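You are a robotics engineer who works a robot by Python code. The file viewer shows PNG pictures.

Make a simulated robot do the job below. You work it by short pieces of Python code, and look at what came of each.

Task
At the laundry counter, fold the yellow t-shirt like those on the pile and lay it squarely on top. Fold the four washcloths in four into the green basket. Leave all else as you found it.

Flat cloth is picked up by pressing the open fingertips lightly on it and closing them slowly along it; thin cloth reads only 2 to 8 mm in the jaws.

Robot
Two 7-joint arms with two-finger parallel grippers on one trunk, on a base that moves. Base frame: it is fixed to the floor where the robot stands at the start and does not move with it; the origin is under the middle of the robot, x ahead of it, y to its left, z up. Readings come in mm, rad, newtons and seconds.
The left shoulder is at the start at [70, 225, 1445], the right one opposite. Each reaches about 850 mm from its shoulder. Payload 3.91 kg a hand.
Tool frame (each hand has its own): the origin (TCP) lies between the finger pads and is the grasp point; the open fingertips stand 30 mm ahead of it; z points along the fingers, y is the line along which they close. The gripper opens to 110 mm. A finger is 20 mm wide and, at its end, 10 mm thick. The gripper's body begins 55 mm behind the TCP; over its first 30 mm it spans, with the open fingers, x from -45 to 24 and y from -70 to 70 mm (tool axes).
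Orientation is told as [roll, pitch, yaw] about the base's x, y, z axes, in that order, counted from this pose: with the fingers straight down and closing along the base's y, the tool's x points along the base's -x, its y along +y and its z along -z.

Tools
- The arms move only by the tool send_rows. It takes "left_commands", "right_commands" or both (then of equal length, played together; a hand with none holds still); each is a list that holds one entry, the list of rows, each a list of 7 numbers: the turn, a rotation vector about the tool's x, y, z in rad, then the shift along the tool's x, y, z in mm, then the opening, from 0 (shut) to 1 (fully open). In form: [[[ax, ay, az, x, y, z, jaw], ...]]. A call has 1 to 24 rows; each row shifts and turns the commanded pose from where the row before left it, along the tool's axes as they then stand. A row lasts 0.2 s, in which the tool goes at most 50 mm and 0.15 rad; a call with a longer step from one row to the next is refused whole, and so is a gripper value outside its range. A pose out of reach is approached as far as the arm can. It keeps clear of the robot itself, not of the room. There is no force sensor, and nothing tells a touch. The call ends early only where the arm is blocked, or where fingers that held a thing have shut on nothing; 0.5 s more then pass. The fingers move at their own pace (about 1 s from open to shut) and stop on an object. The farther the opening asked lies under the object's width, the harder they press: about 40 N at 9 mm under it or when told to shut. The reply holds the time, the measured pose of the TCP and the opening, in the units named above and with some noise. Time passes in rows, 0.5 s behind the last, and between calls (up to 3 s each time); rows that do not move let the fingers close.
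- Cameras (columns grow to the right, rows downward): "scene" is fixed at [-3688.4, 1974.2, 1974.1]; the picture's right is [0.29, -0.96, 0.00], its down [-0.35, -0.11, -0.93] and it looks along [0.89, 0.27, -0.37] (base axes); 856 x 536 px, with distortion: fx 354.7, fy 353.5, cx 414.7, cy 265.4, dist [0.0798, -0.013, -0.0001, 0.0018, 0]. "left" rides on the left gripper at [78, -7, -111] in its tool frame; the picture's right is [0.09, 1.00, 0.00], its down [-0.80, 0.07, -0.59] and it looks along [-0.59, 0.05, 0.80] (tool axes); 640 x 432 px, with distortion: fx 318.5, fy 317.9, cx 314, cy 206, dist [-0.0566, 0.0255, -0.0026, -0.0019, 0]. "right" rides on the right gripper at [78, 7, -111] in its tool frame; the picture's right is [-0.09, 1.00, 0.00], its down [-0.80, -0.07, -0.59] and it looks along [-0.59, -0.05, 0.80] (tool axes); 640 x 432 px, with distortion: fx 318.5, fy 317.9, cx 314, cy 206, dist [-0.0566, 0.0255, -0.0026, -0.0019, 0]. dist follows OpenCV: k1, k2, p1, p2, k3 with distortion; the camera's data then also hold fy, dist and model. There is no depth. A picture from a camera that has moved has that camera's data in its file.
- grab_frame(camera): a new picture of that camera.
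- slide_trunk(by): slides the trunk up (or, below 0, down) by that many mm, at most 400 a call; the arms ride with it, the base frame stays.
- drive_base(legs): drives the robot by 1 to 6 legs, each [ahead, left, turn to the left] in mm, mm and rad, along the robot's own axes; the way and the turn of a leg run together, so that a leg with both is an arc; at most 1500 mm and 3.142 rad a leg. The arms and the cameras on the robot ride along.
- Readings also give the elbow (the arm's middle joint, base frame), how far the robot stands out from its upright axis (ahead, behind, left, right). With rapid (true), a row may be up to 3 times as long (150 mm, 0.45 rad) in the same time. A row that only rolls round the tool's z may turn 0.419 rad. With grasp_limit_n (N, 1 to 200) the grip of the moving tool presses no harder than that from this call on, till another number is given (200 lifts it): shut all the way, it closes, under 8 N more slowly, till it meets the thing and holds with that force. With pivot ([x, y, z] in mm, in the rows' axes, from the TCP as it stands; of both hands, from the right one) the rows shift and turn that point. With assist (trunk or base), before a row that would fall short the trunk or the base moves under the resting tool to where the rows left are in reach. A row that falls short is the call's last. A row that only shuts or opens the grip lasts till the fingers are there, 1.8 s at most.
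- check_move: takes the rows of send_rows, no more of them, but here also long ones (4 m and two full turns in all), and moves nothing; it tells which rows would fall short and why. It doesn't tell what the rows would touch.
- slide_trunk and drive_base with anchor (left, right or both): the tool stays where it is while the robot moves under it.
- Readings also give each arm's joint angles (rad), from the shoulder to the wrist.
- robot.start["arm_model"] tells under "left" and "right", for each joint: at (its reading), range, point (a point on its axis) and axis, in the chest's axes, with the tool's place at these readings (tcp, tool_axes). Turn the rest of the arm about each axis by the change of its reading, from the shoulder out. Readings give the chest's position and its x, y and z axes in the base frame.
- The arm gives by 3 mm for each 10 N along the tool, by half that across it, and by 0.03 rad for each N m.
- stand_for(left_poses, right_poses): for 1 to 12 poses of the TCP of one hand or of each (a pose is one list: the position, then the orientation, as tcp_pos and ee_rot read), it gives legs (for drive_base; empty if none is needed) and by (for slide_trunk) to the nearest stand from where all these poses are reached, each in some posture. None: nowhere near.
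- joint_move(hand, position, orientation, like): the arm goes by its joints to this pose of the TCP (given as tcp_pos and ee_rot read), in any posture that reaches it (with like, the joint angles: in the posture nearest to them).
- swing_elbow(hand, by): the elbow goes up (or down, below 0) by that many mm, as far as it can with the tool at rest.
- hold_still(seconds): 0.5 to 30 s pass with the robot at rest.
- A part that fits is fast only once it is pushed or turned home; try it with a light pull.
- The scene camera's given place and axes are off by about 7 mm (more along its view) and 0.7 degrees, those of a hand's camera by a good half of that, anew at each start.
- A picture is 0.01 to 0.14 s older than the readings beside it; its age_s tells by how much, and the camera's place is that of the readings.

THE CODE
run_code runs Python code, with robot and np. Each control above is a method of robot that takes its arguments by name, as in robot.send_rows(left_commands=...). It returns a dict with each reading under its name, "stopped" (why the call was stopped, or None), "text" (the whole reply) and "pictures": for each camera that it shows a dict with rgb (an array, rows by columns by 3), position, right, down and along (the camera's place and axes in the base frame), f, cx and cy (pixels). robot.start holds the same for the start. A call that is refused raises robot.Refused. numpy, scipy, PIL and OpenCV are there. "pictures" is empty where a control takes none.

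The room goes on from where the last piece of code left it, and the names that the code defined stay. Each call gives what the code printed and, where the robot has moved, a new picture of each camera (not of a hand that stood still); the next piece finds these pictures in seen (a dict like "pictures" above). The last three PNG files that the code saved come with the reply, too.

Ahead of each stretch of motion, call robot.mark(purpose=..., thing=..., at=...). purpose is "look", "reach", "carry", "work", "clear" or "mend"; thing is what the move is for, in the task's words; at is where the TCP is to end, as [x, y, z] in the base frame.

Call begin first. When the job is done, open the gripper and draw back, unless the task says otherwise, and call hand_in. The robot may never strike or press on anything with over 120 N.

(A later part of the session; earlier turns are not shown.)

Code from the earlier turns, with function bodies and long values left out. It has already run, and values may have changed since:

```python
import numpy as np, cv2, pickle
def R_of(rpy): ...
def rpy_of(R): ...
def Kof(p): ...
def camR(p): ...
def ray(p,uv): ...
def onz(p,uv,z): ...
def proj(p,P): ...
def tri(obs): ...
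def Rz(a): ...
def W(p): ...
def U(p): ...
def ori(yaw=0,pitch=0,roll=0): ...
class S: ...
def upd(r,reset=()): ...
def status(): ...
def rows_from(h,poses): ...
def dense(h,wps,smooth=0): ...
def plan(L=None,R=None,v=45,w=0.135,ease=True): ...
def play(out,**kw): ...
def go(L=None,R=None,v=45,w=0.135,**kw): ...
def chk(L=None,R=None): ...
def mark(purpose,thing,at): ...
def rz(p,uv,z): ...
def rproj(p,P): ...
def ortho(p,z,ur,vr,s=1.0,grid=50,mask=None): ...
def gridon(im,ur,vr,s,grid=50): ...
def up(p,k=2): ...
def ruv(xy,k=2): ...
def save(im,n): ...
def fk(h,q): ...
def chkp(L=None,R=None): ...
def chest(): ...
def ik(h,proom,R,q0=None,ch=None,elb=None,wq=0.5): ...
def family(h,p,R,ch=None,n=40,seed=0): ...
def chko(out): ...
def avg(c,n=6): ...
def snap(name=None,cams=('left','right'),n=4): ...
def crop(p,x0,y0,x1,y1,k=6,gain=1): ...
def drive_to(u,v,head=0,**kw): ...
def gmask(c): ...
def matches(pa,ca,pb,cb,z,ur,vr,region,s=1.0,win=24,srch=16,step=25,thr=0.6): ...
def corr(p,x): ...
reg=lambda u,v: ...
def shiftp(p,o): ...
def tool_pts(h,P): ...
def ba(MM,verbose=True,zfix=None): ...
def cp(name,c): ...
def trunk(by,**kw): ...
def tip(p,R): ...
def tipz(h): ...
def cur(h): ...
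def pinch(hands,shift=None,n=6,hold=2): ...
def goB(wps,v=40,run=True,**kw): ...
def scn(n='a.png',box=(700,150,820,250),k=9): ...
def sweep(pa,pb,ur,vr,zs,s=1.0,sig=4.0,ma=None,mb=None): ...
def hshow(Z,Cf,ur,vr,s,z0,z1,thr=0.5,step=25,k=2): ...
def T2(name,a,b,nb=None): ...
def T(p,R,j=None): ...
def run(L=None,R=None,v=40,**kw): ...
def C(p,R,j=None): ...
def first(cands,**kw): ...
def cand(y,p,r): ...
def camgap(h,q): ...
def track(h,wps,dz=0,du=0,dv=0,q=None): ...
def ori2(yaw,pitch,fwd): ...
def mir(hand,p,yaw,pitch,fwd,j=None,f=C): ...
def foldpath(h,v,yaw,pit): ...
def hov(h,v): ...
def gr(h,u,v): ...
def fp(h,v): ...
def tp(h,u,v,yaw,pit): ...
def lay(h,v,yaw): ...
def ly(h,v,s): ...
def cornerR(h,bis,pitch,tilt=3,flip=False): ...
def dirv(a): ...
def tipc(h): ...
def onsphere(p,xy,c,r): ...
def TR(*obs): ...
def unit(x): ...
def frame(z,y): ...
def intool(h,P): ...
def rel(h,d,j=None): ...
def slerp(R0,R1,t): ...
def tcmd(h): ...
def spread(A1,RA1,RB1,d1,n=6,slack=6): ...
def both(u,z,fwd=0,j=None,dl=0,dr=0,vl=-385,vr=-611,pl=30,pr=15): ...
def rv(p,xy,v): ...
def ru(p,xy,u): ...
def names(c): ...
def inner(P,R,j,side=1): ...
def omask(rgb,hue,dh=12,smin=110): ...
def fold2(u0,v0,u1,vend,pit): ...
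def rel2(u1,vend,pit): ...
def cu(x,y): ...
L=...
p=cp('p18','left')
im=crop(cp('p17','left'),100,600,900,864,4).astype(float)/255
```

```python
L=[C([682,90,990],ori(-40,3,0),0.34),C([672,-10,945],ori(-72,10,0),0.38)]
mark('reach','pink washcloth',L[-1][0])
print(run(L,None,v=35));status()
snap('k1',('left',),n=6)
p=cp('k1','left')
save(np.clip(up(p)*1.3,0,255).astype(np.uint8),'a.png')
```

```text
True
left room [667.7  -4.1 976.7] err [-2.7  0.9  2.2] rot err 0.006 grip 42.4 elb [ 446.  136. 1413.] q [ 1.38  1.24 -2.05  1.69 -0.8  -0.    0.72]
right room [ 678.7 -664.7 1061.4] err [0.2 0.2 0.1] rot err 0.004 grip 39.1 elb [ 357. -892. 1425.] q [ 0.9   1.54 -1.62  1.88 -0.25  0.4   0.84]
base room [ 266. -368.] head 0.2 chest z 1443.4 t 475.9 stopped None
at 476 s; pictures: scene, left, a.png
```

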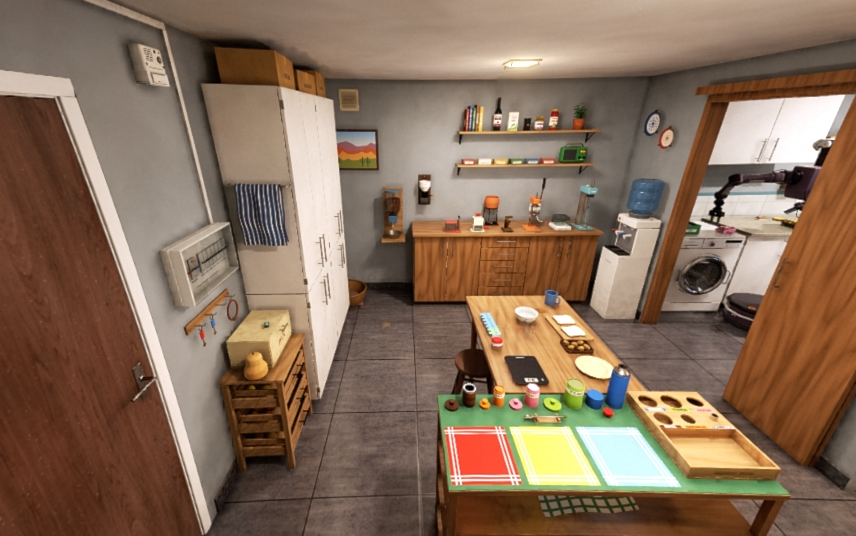

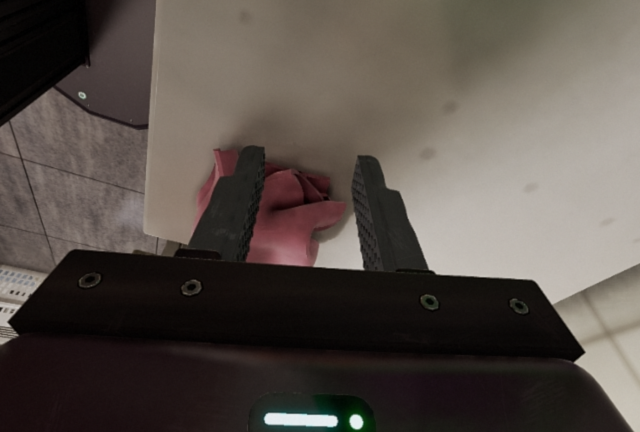

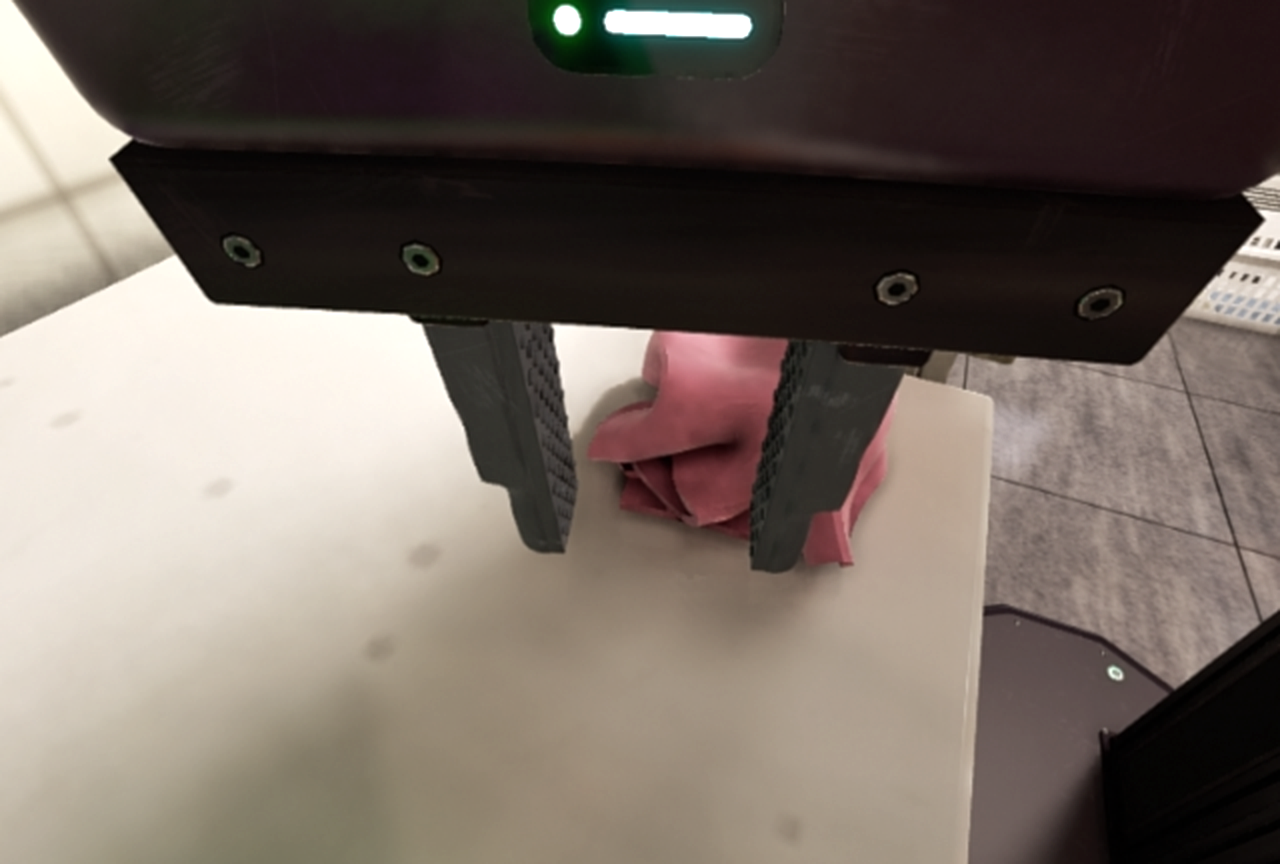

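```python
def g(im,a=1.5,b=0.75): return (np.clip(im.astype(float)/255*a,0,1)**b*255).astype(np.uint8)
snap('k2',('left',),n=16);p=cp('k2','left')
save(g(crop(p,560,330,920,600,10)),'a.png')
save(np.hstack([g(crop(cp('p11','left'),590,490,950,850,5)),g(crop(cp('o18','left'),570,504,930,864,5))]),'b.png')
save(np.hstack([g(crop(cp('o4','left'),1040,340,1280,760,5),1.6),g(crop(cp('p18','left'),1040,440,1280,860,5),1.8),g(crop(cp('o1','left'),1040,400,1280,820,5),1.8)]),'c.png')
```

```text
at 476 s; pictures: a.png, b.png, c.png
```

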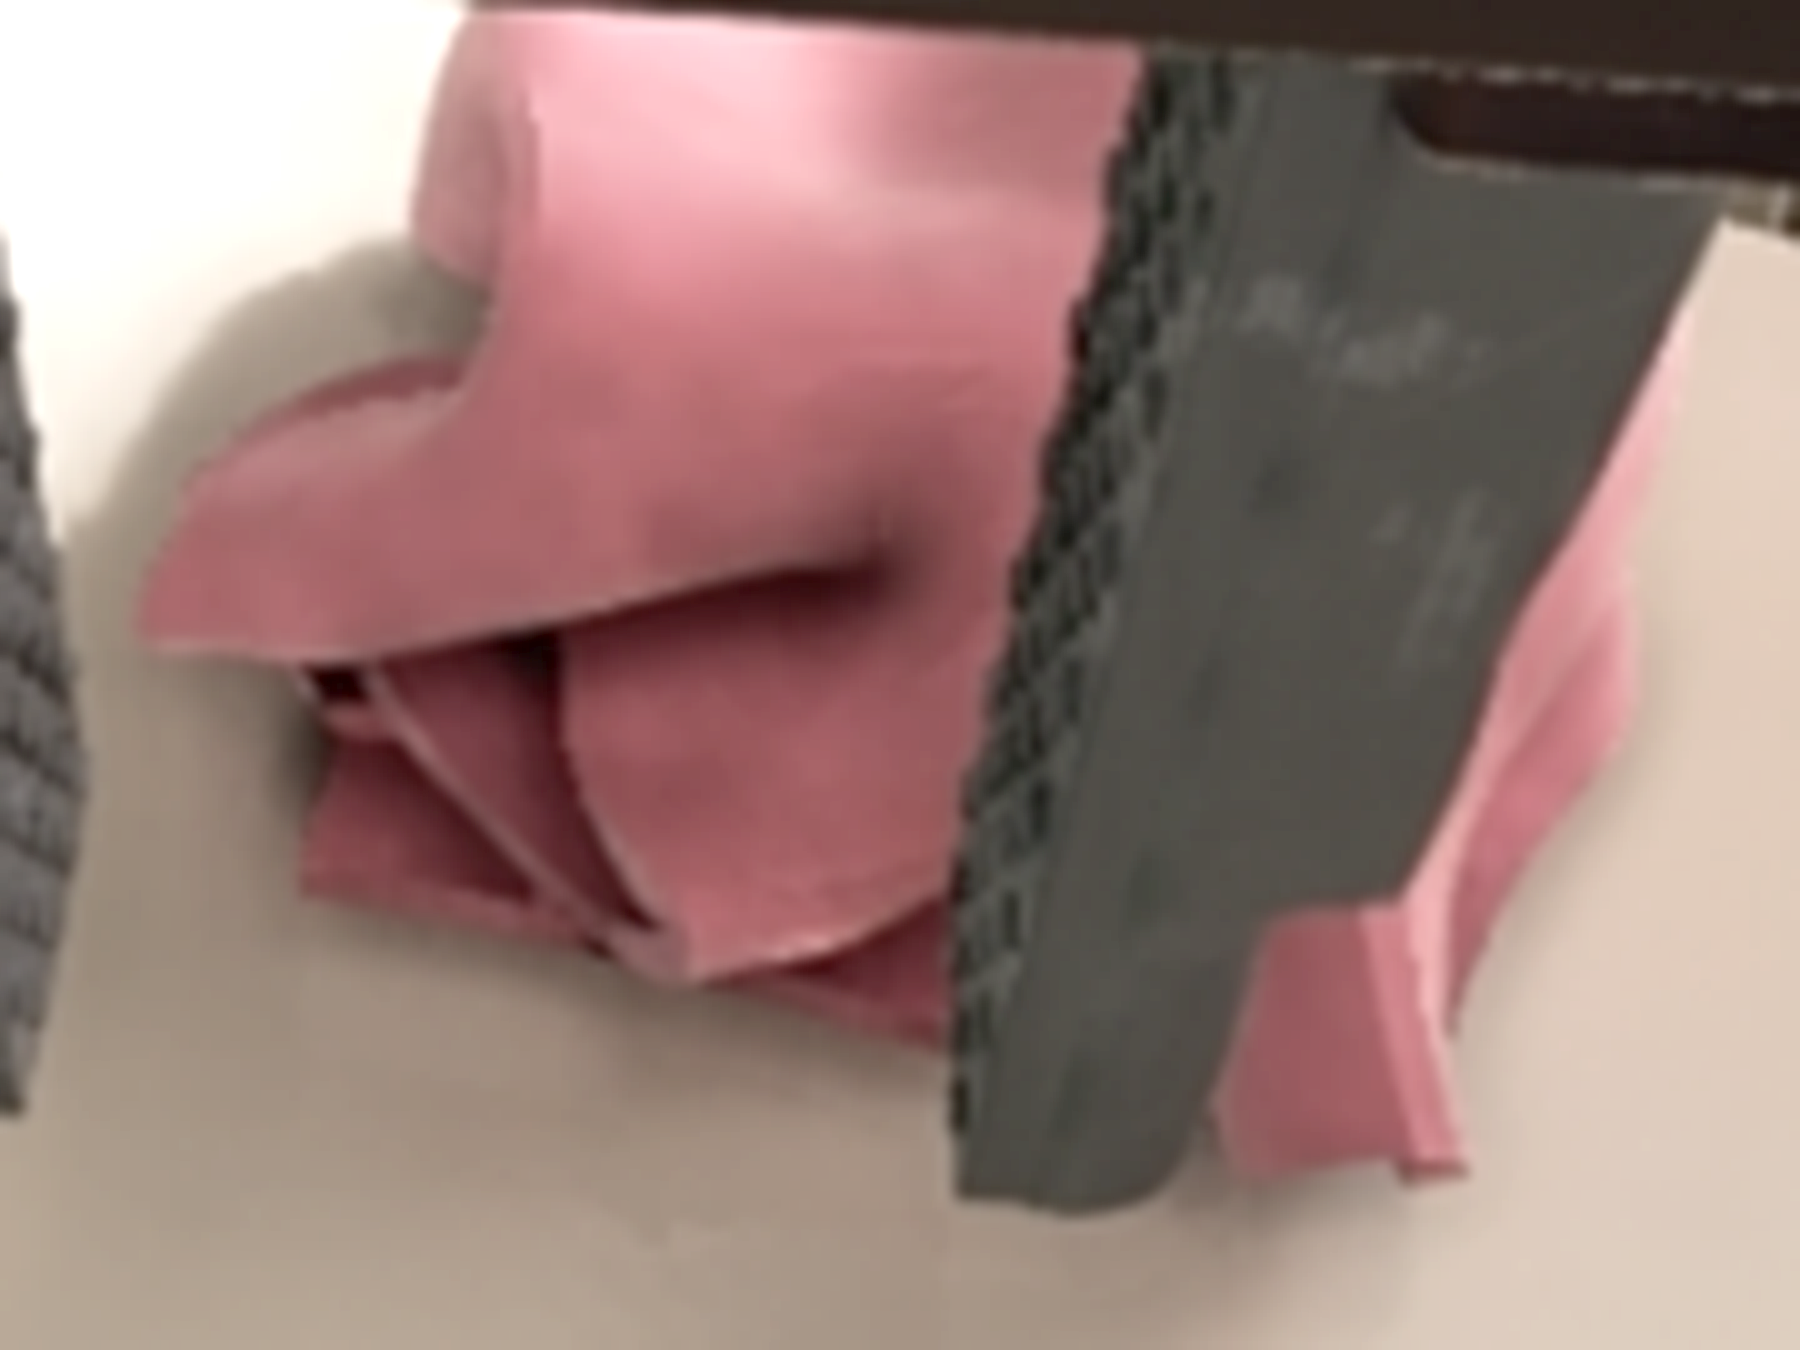

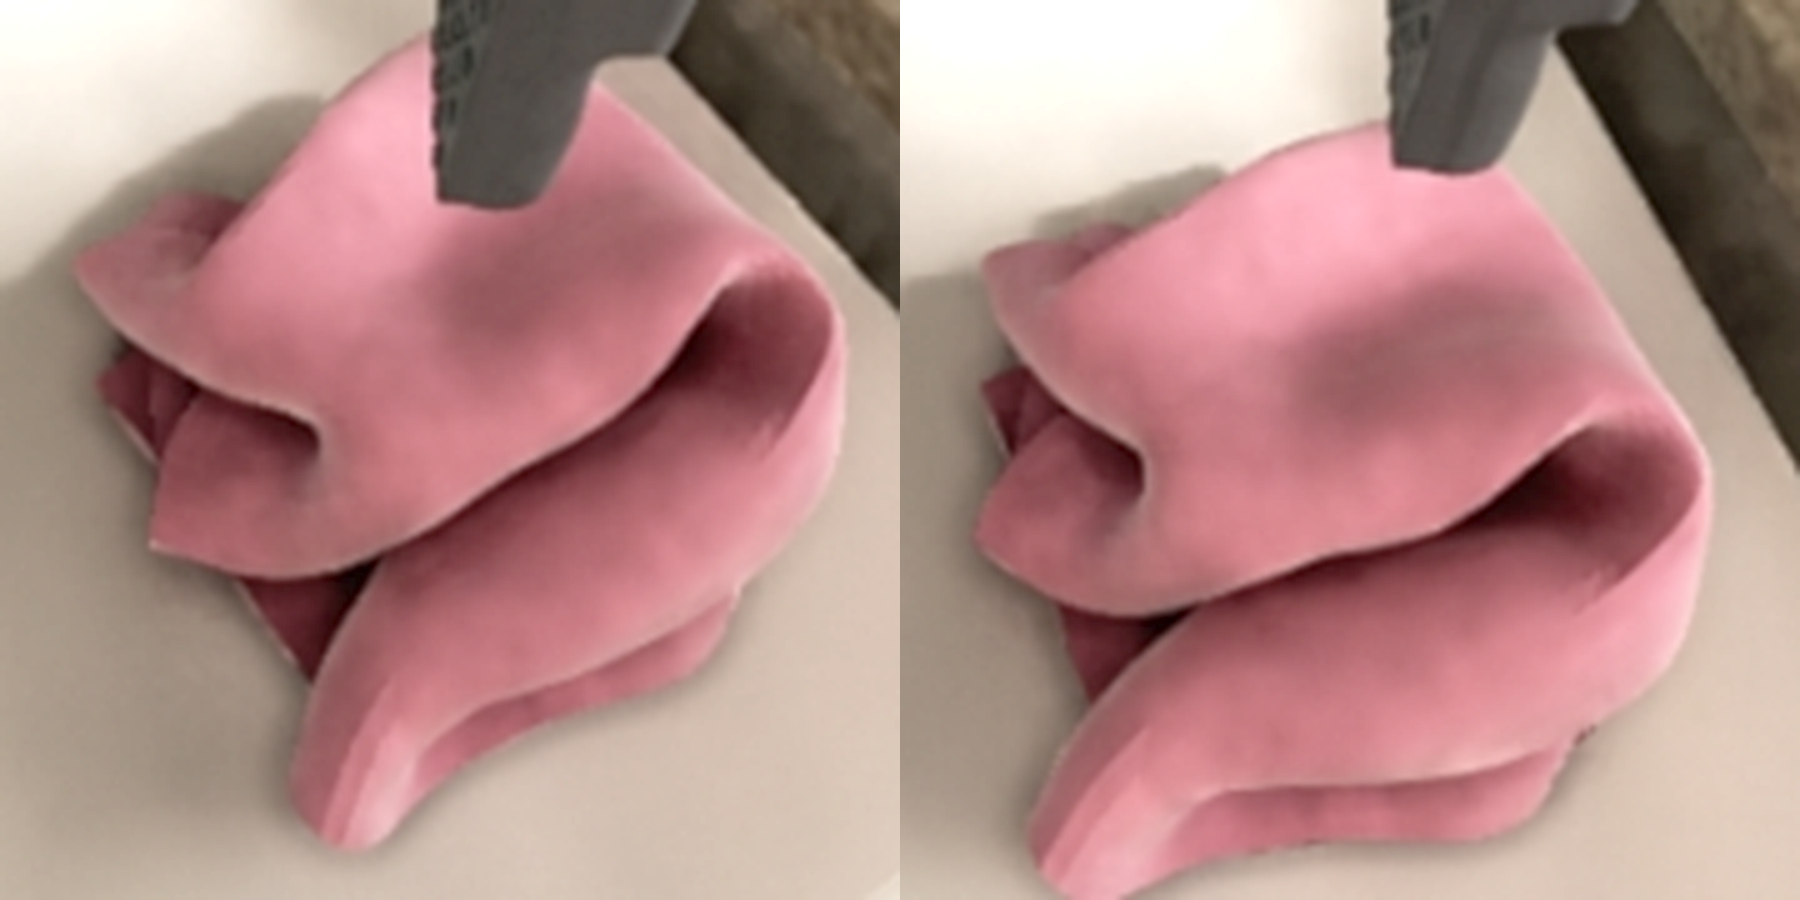

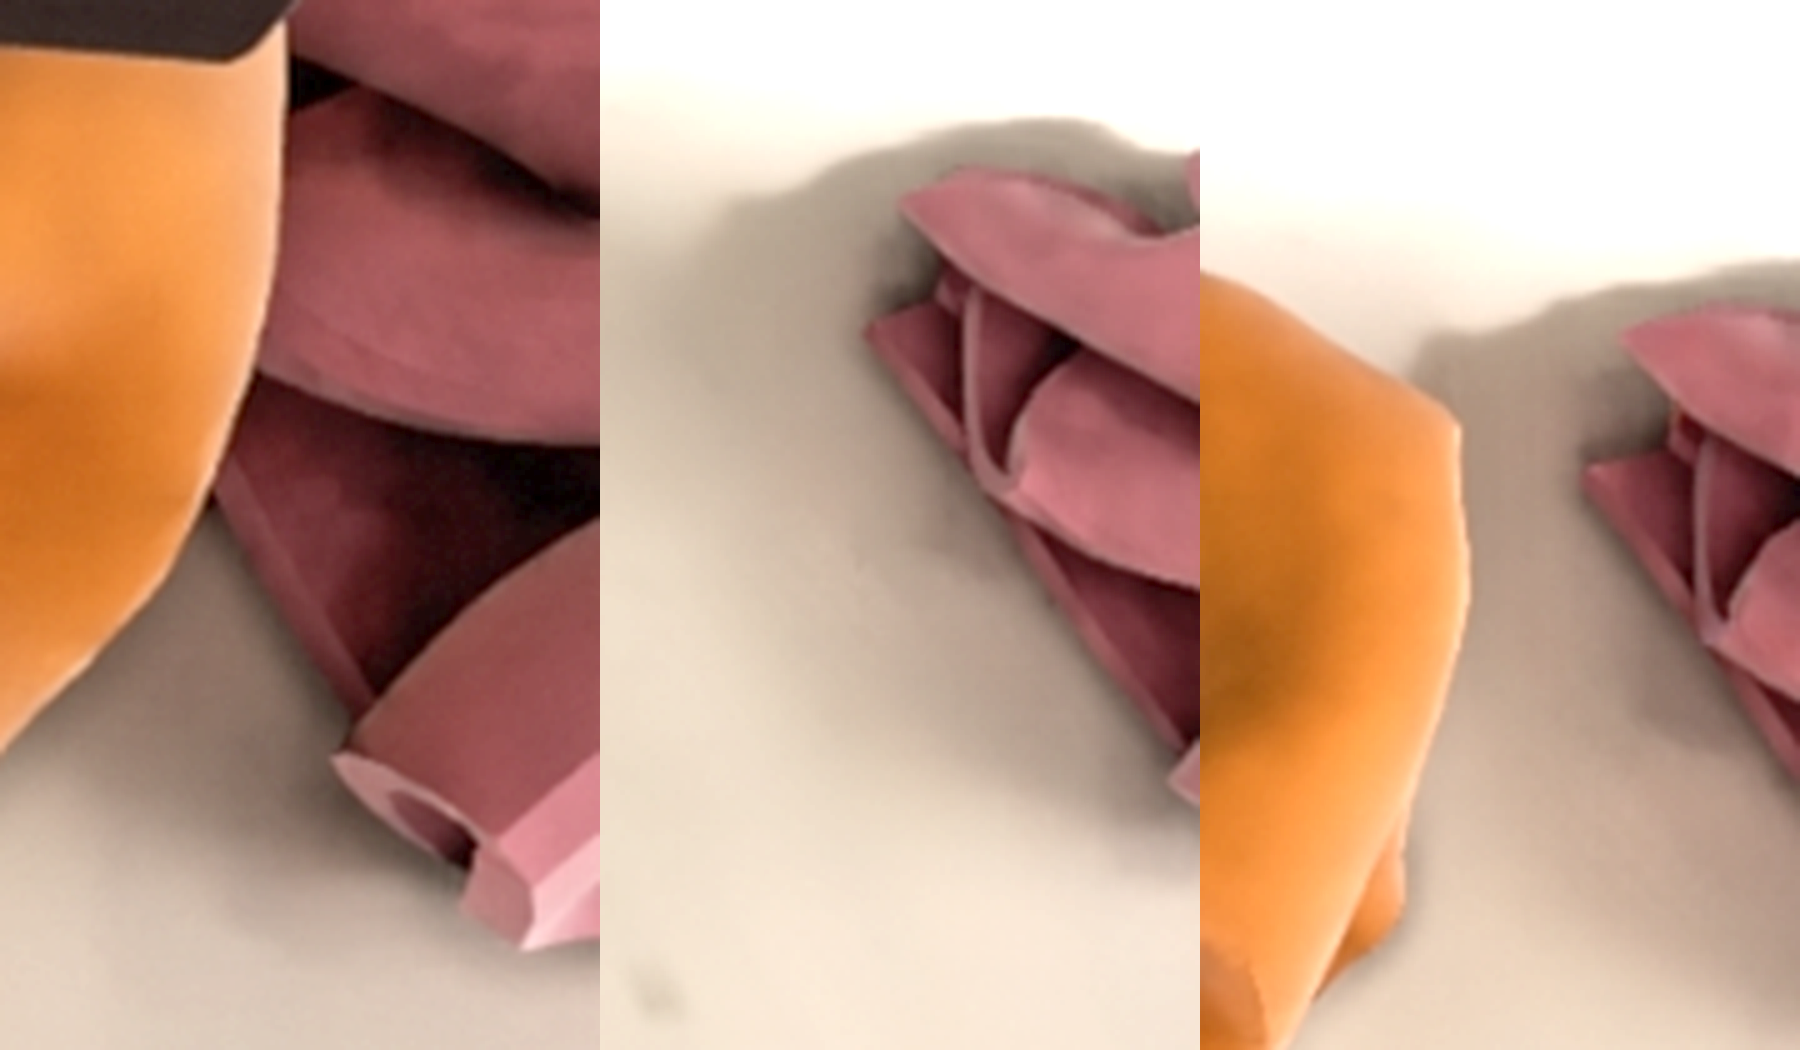

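```python
def k2(x,y): return ('k2','left',(560+x/5,330+y/5))
def p18(x,y): return ('p18','left',(1040+(x-600)/2.5,440+y/2.5))
def p11(x,y): return ('p11','left',(590+x/2.5,490+y/2.5))
def o18(x,y): return ('o18','left',(570+(x-900)/2.5,504+y/2.5))
print('corner',TR(k2(303,880),p18(868,325),p11(97,385),o18(982,385)))
print('tip over',TR(k2(135,635),p18(902,203),p11(75,268),o18(983,265)))
print('fold',TR(k2(690,975),p18(1005,495),p11(152,545),o18(977,540)))
print('small curl',TR(k2(330,722),p18(940,295)))
print('edge mid',TR(k2(375,670),p18(975,285)))
print('near curl',TR(k2(1440,1175),p11(335,845)))
p=cp('k2','left')
for xy in[(303,880),(335,745),(600,940),(940,1040)]: print(rz(p,ruv(k2(*xy)[2]),854).round(1))
save(np.hstack([g(ortho(cp(n,'left'),854,(640,760),(-160,-60),6,20),1.5) for n in('k2','p18','p11')]),'a.png')
```

```text
corner (array([719.6, -87.3, 850.3]), [1.4, 0.9, 0.3, 1.0])
tip over (array([737.1, -92.1, 869.5]), [0.7, 0.9, 0.4, 1.0])
fold (array([680.5, -78.6, 865.7]), [1.3, 0.8, 0.1, 1.4])
small curl (array([ 731.6, -122.4,  832.8]), [0.2, 0.2])
edge mid (array([ 736.7, -143.2,  820.5]), [0.9, 0.9])
near curl (array([619.9, -79.6, 870.7]), [0.5, 0.5])
[[716.9 -84.9 854. ]]
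[[ 721.2 -101.2  854. ]]
[[690.4 -89.1 854. ]]
[[660.  -90.4 854. ]]
at 476 s; pictures: a.png
```

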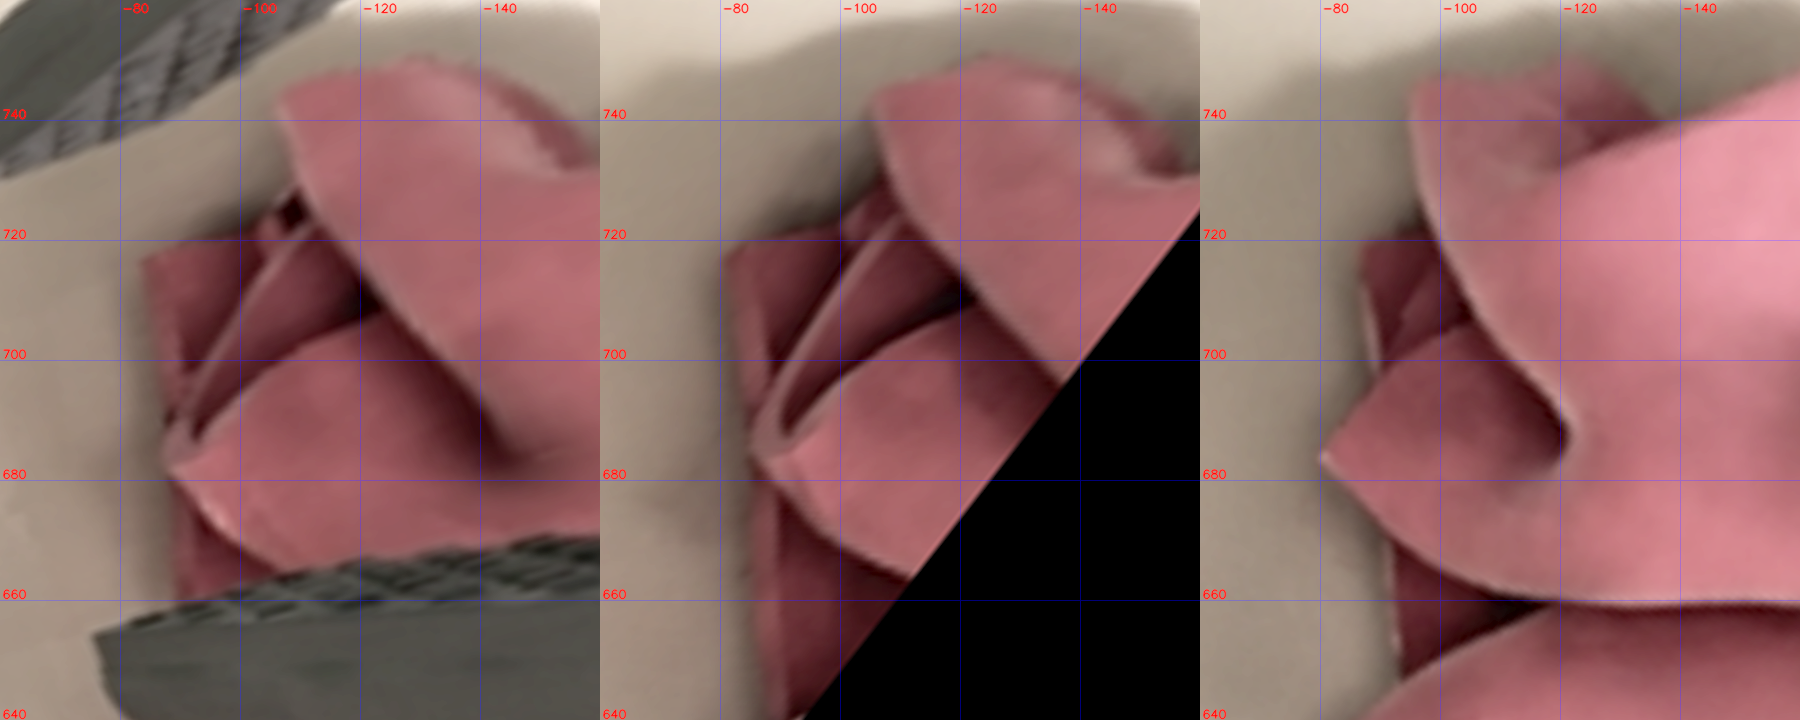

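```python
K=np.array([718.5,-86,0]);bi=np.array([np.cos(np.radians(-130)),np.sin(np.radians(-130)),0])
off=np.array([2.5,-0.5,0])   # the arm's present lag
def sp(s,z): return K+bi*s+[0,0,z]+off
Ra=ori(-40,0,-6)
L=[C(sp(-25,895),ori(-48,3,-4),0.05),inner(sp(-8,864),Ra,0.,-1),inner(sp(-5,856),Ra,0.,-1),inner(sp(7,855),Ra,0.,-1),inner(sp(8,849.5),Ra,0.,-1)]
mark('reach','pink washcloth',L[-1][0])
print(run(L,None,v=[30,16,8,6,3]));status();print(tipc('left'),tipc('left')-tcmd('left'))
snap('k3',('left',),n=4)
save(g(crop(cp('k3','left'),400,320,1100,800,4),1.4),'a.png')
```

```text
True
left room [715.  -89.3 882.4] err [-2.9  0.9  3.1] rot err 0.005 grip 0.0 elb [ 548.   42. 1337.] q [ 1.13  0.72 -1.94  1.24 -0.87 -0.01  1.41]
right room [ 678.4 -665.5 1061.1] err [-0.1 -0.6 -0.2] rot err 0.003 grip 39.1 elb [ 357. -892. 1426.] q [ 0.9   1.54 -1.62  1.88 -0.25  0.4   0.84]
base room [ 266. -368.] head 0.2 chest z 1444.7 t 479.1 stopped None
[712.86881428 -91.60367974 852.55936737] [-2.98888484  1.0246758   3.05936737]
at 479 s; pictures: scene, left, a.png
```

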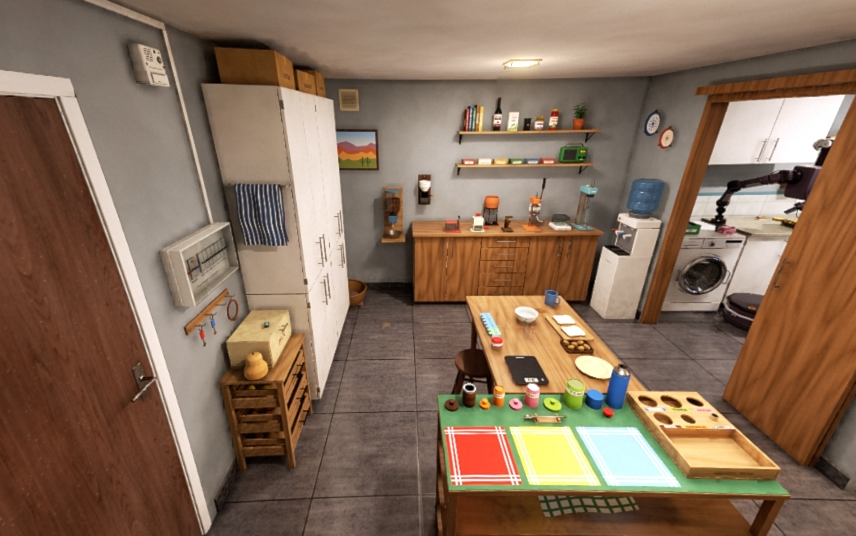

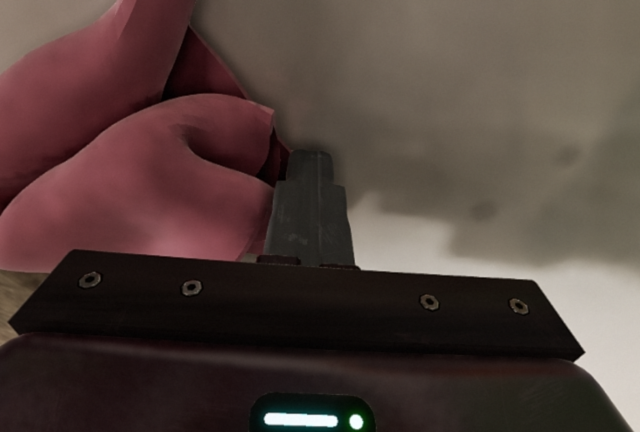

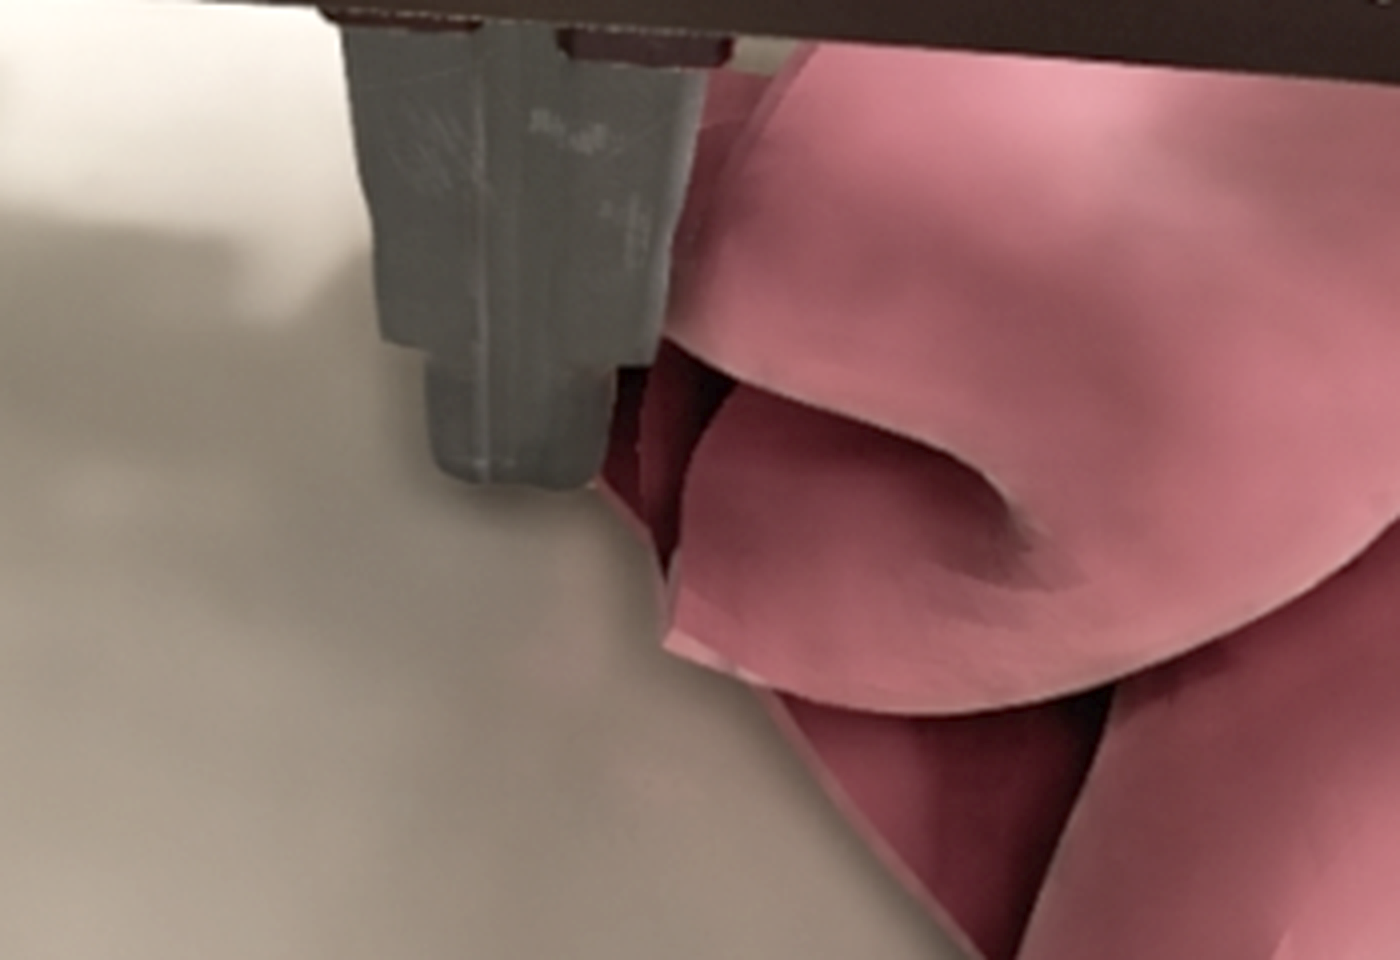

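```python
p=cp('k3','left')
for xy in[(600,485),(650,545),(770,705),(860,830),(985,955)]: print(rz(p,ruv((400+xy[0]/2,320+xy[1]/2)),853)[0].round(1))
print('fold',rz(p,ruv((400+668/2,320+642/2)),865.7)[0].round(1))
Rm=S.meas['left'][1];c=tipc('left')
for sy in(10,0,-10): print(sy,(c+U(Rm@np.array([10,sy,0.]))).round(1),(c+U(Rm@np.array([-10,sy,0.]))).round(1))
```

```text
[699.6 -93.6 853. ]
[690.6 -93.9 853. ]
[669.3 -93.6 853. ]
[654.6 -93.  853. ]
[639.1 -95.4 853. ]
fold [678.6 -83.5 865.7]
10 [711.6 -77.6 851.6] [726.9 -90.4 851.5]
0 [705.2 -85.2 852.6] [720.5 -98.  852.5]
-10 [698.8 -92.8 853.6] [ 714.1 -105.7  853.5]
at 479 s; pictures: none, as the robot has not moved
```

```python
K=np.array([716.5,-91,0]);off=np.array([3,-1,0])
Ra=ori(-40,0,-8)
L=[inner(sp(3,864),Ra,0.,-1),inner(sp(9,866),Ra,0.,-1),inner(sp(9,849.3),Ra,0.,-1)]
print(run(L,None,v=[10,6,8]));print(tipc('left'),tipc('left')-tcmd('left'))
L=[inner(sp(9,849.3),Ra,0.21,-1)]
mark('work','pink washcloth',L[-1][0])
print(run(L,None,v=2.2));status();print(tipc('left'),tipc('left')-tcmd('left'))
snap('k4',('left',),n=4)
save(g(crop(cp('k4','left'),400,320,1100,800,4),1.6),'a.png')
```

```text
True
[710.86206974 -97.63021068 853.79365379] [-2.85284178  1.26418931  4.49365379]
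True
left room [ 706.4 -103.   882.7] err [-2.7  1.5  2.1] rot err 0.005 grip 22.8 elb [ 546.   41. 1334.] q [ 1.12  0.72 -1.91  1.25 -0.88 -0.    1.42]
right room [ 678.5 -665.2 1061.3] err [-0.  -0.3  0. ] rot err 0.003 grip 39.1 elb [ 357. -892. 1426.] q [ 0.9   1.54 -1.62  1.88 -0.25  0.4   0.84]
base room [ 266. -368.] head 0.2 chest z 1444.5 t 482.2 stopped None
[ 703.55400235 -106.09060846  852.99389144] [-2.80896404  1.56549853  2.08644213]
at 482 s; pictures: scene, left, a.png
```

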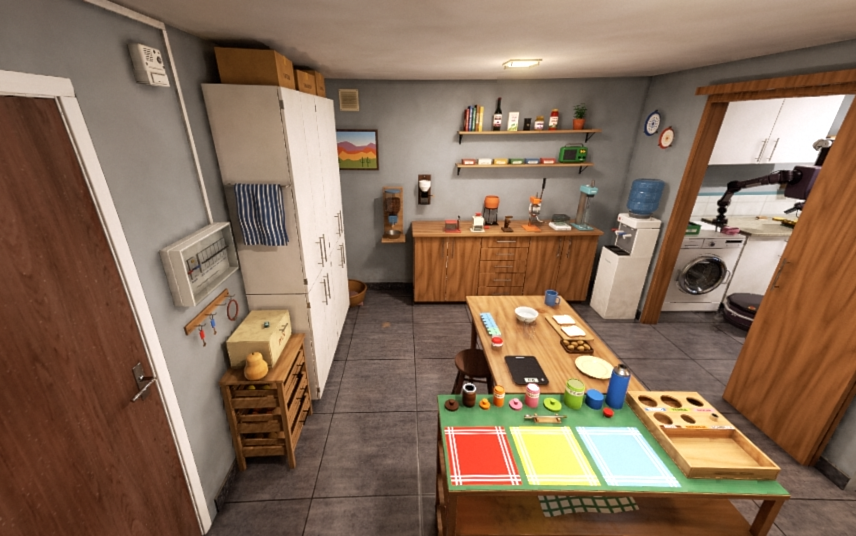

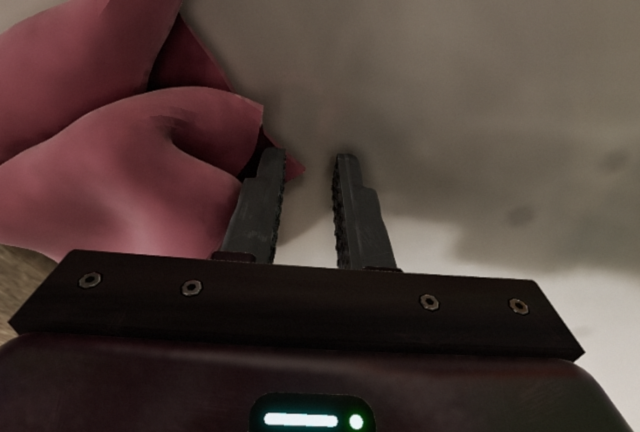

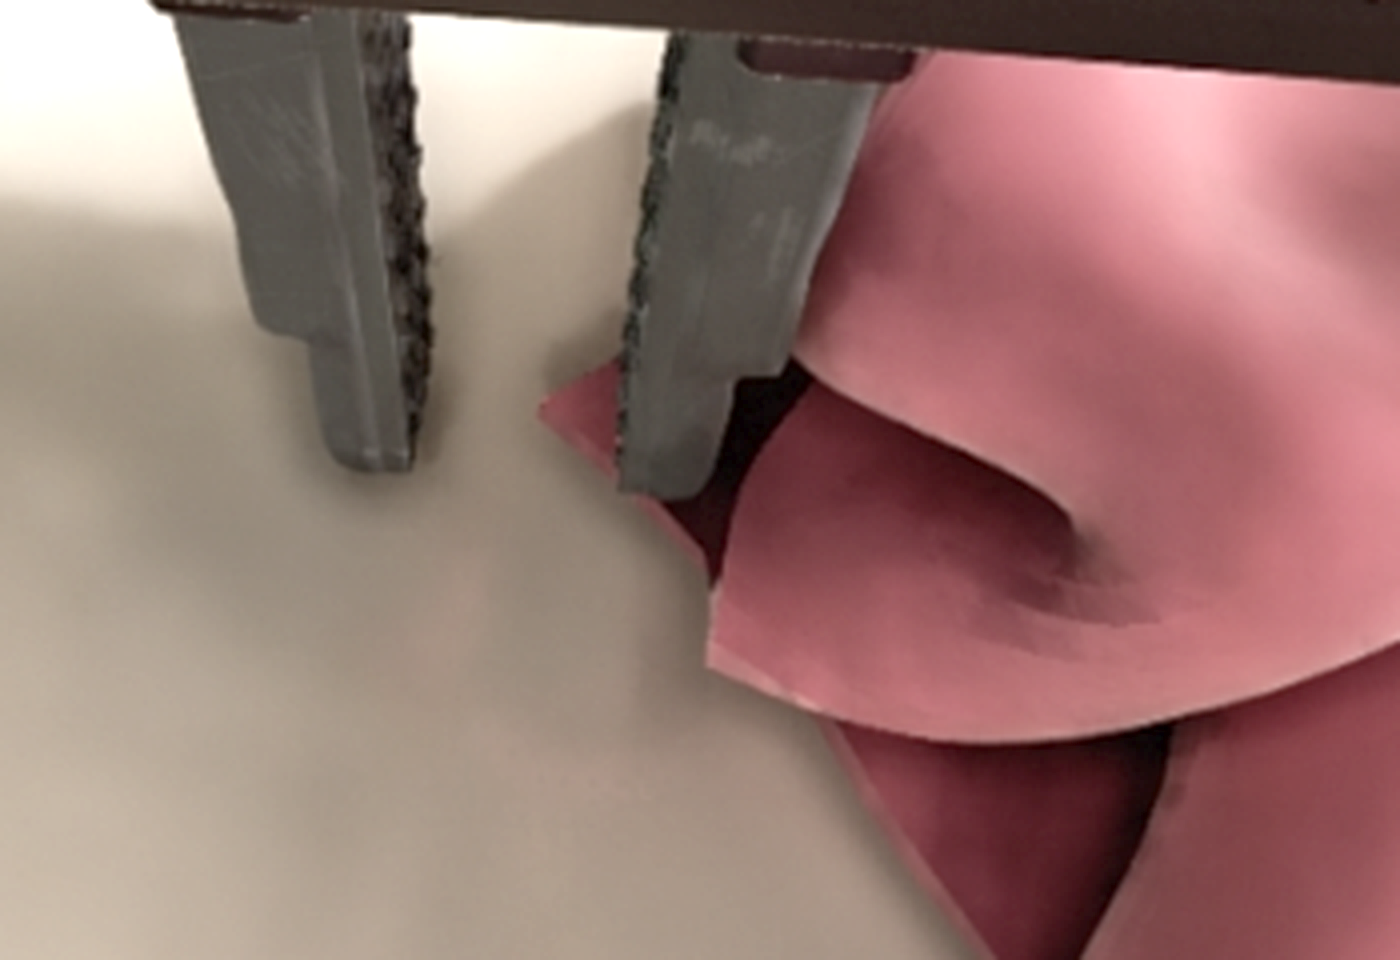

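```python
Rg=ori(-40,0,-2)
P=tcmd('left')+11.5*bi;P[2]=849.0
print(run([inner(P,Rg,0.2,1)],None,v=3));print(tipc('left'),tipc('left')-tcmd('left'))
pinch(['left'],{'left':bi*8.5+[0,0,0]},5);status();print(tipc('left'))
snap('k5',('left',),n=4)
save(g(crop(cp('k5','left'),400,320,1100,800,4),1.6),'a.png')
```

```text
True
[ 703.40885459 -107.51904305  853.62651606] [-2.62841074  0.52521936  5.01041052]
left room [ 699.5 -113.1  882.8] err [-1.8  0.7  4.2] rot err 0.003 grip 0.0 elb [ 544.   44. 1334.] q [ 1.11  0.73 -1.92  1.36 -0.86 -0.17  1.49]
right room [ 678.6 -665.4 1061.2] err [ 0.1 -0.5 -0.1] rot err 0.003 grip 39.1 elb [ 357. -892. 1426.] q [ 0.9   1.54 -1.62  1.88 -0.25  0.4   0.84]
base room [ 266. -368.] head 0.2 chest z 1444.5 t 484.4 stopped None
[ 698.72923891 -113.90349076  852.82059262]
at 484 s; pictures: scene, left, a.png
```

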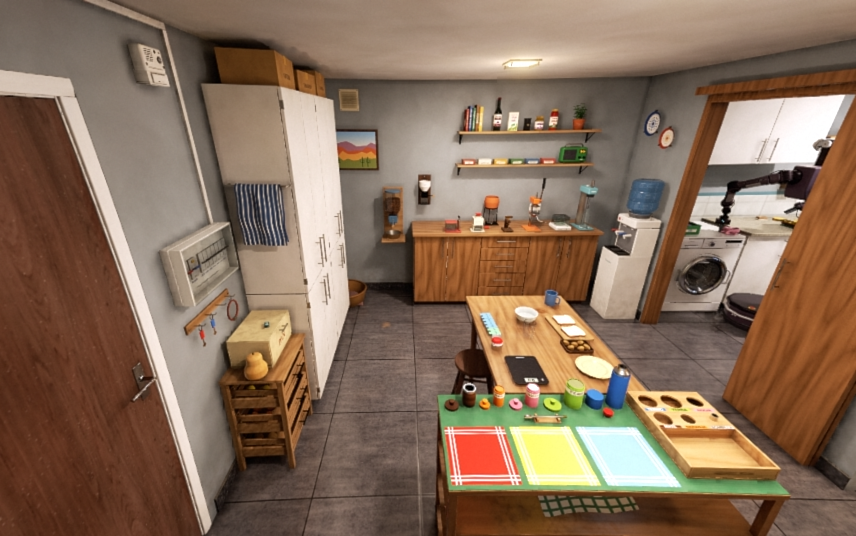

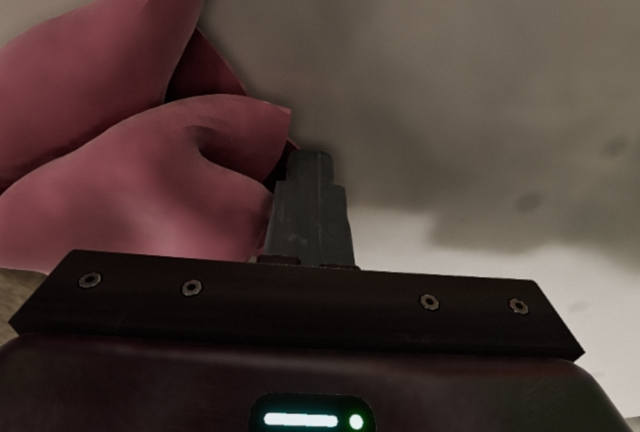

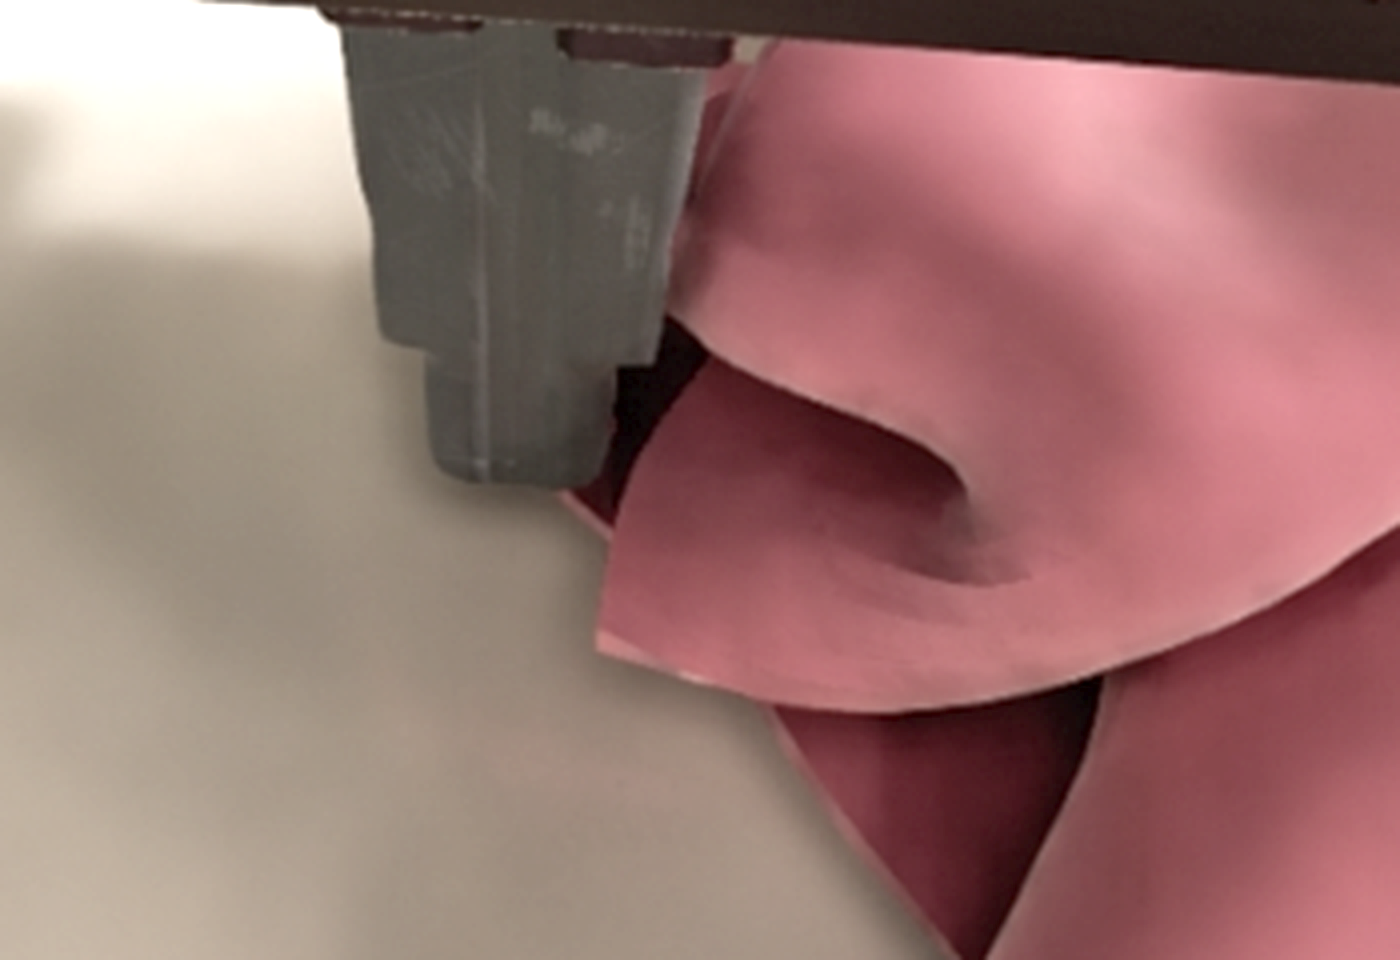

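```python
c0=tcmd('left');Ra=ori(-40,0,-13)
Pj=c0.copy();Pj[2]=850.0;Pj=Pj+bi*0.5
mark('mend','pink washcloth',inner(Pj,Ra,0.22,-1)[0])
print(run([inner(Pj,Ra,0.,-1)],None,v=2));print(tipc('left'),tipc('left')-tcmd('left'))
print(run([inner(Pj,Ra,0.22,-1)],None,v=2.2));status();print(tipc('left'),tipc('left')-tcmd('left'))
snap('k6',('left',),n=4)
save(g(crop(cp('k6','left'),400,320,1100,800,4),1.6),'a.png')
```

```text
True
[ 697.92374024 -114.13472864  852.86962165] [-2.3284366   0.80393375  2.86962165]
True
left room [ 694.9 -117.3  884.9] err [-2.1  1.5  2.9] rot err 0.004 grip 23.9 elb [ 546.   41. 1334.] q [ 1.12  0.72 -1.92  1.26 -0.88  0.08  1.42]
right room [ 679.  -665.4 1061. ] err [ 0.4 -0.5 -0.3] rot err 0.005 grip 39.1 elb [ 357. -892. 1426.] q [ 0.9   1.54 -1.62  1.88 -0.25  0.4   0.84]
base room [ 266. -368.] head 0.2 chest z 1444.5 t 486.8 stopped None
[ 690.54240057 -122.42896416  855.65617679] [-2.13138891  1.5412686   2.93426903]
at 487 s; pictures: scene, left, a.png
```

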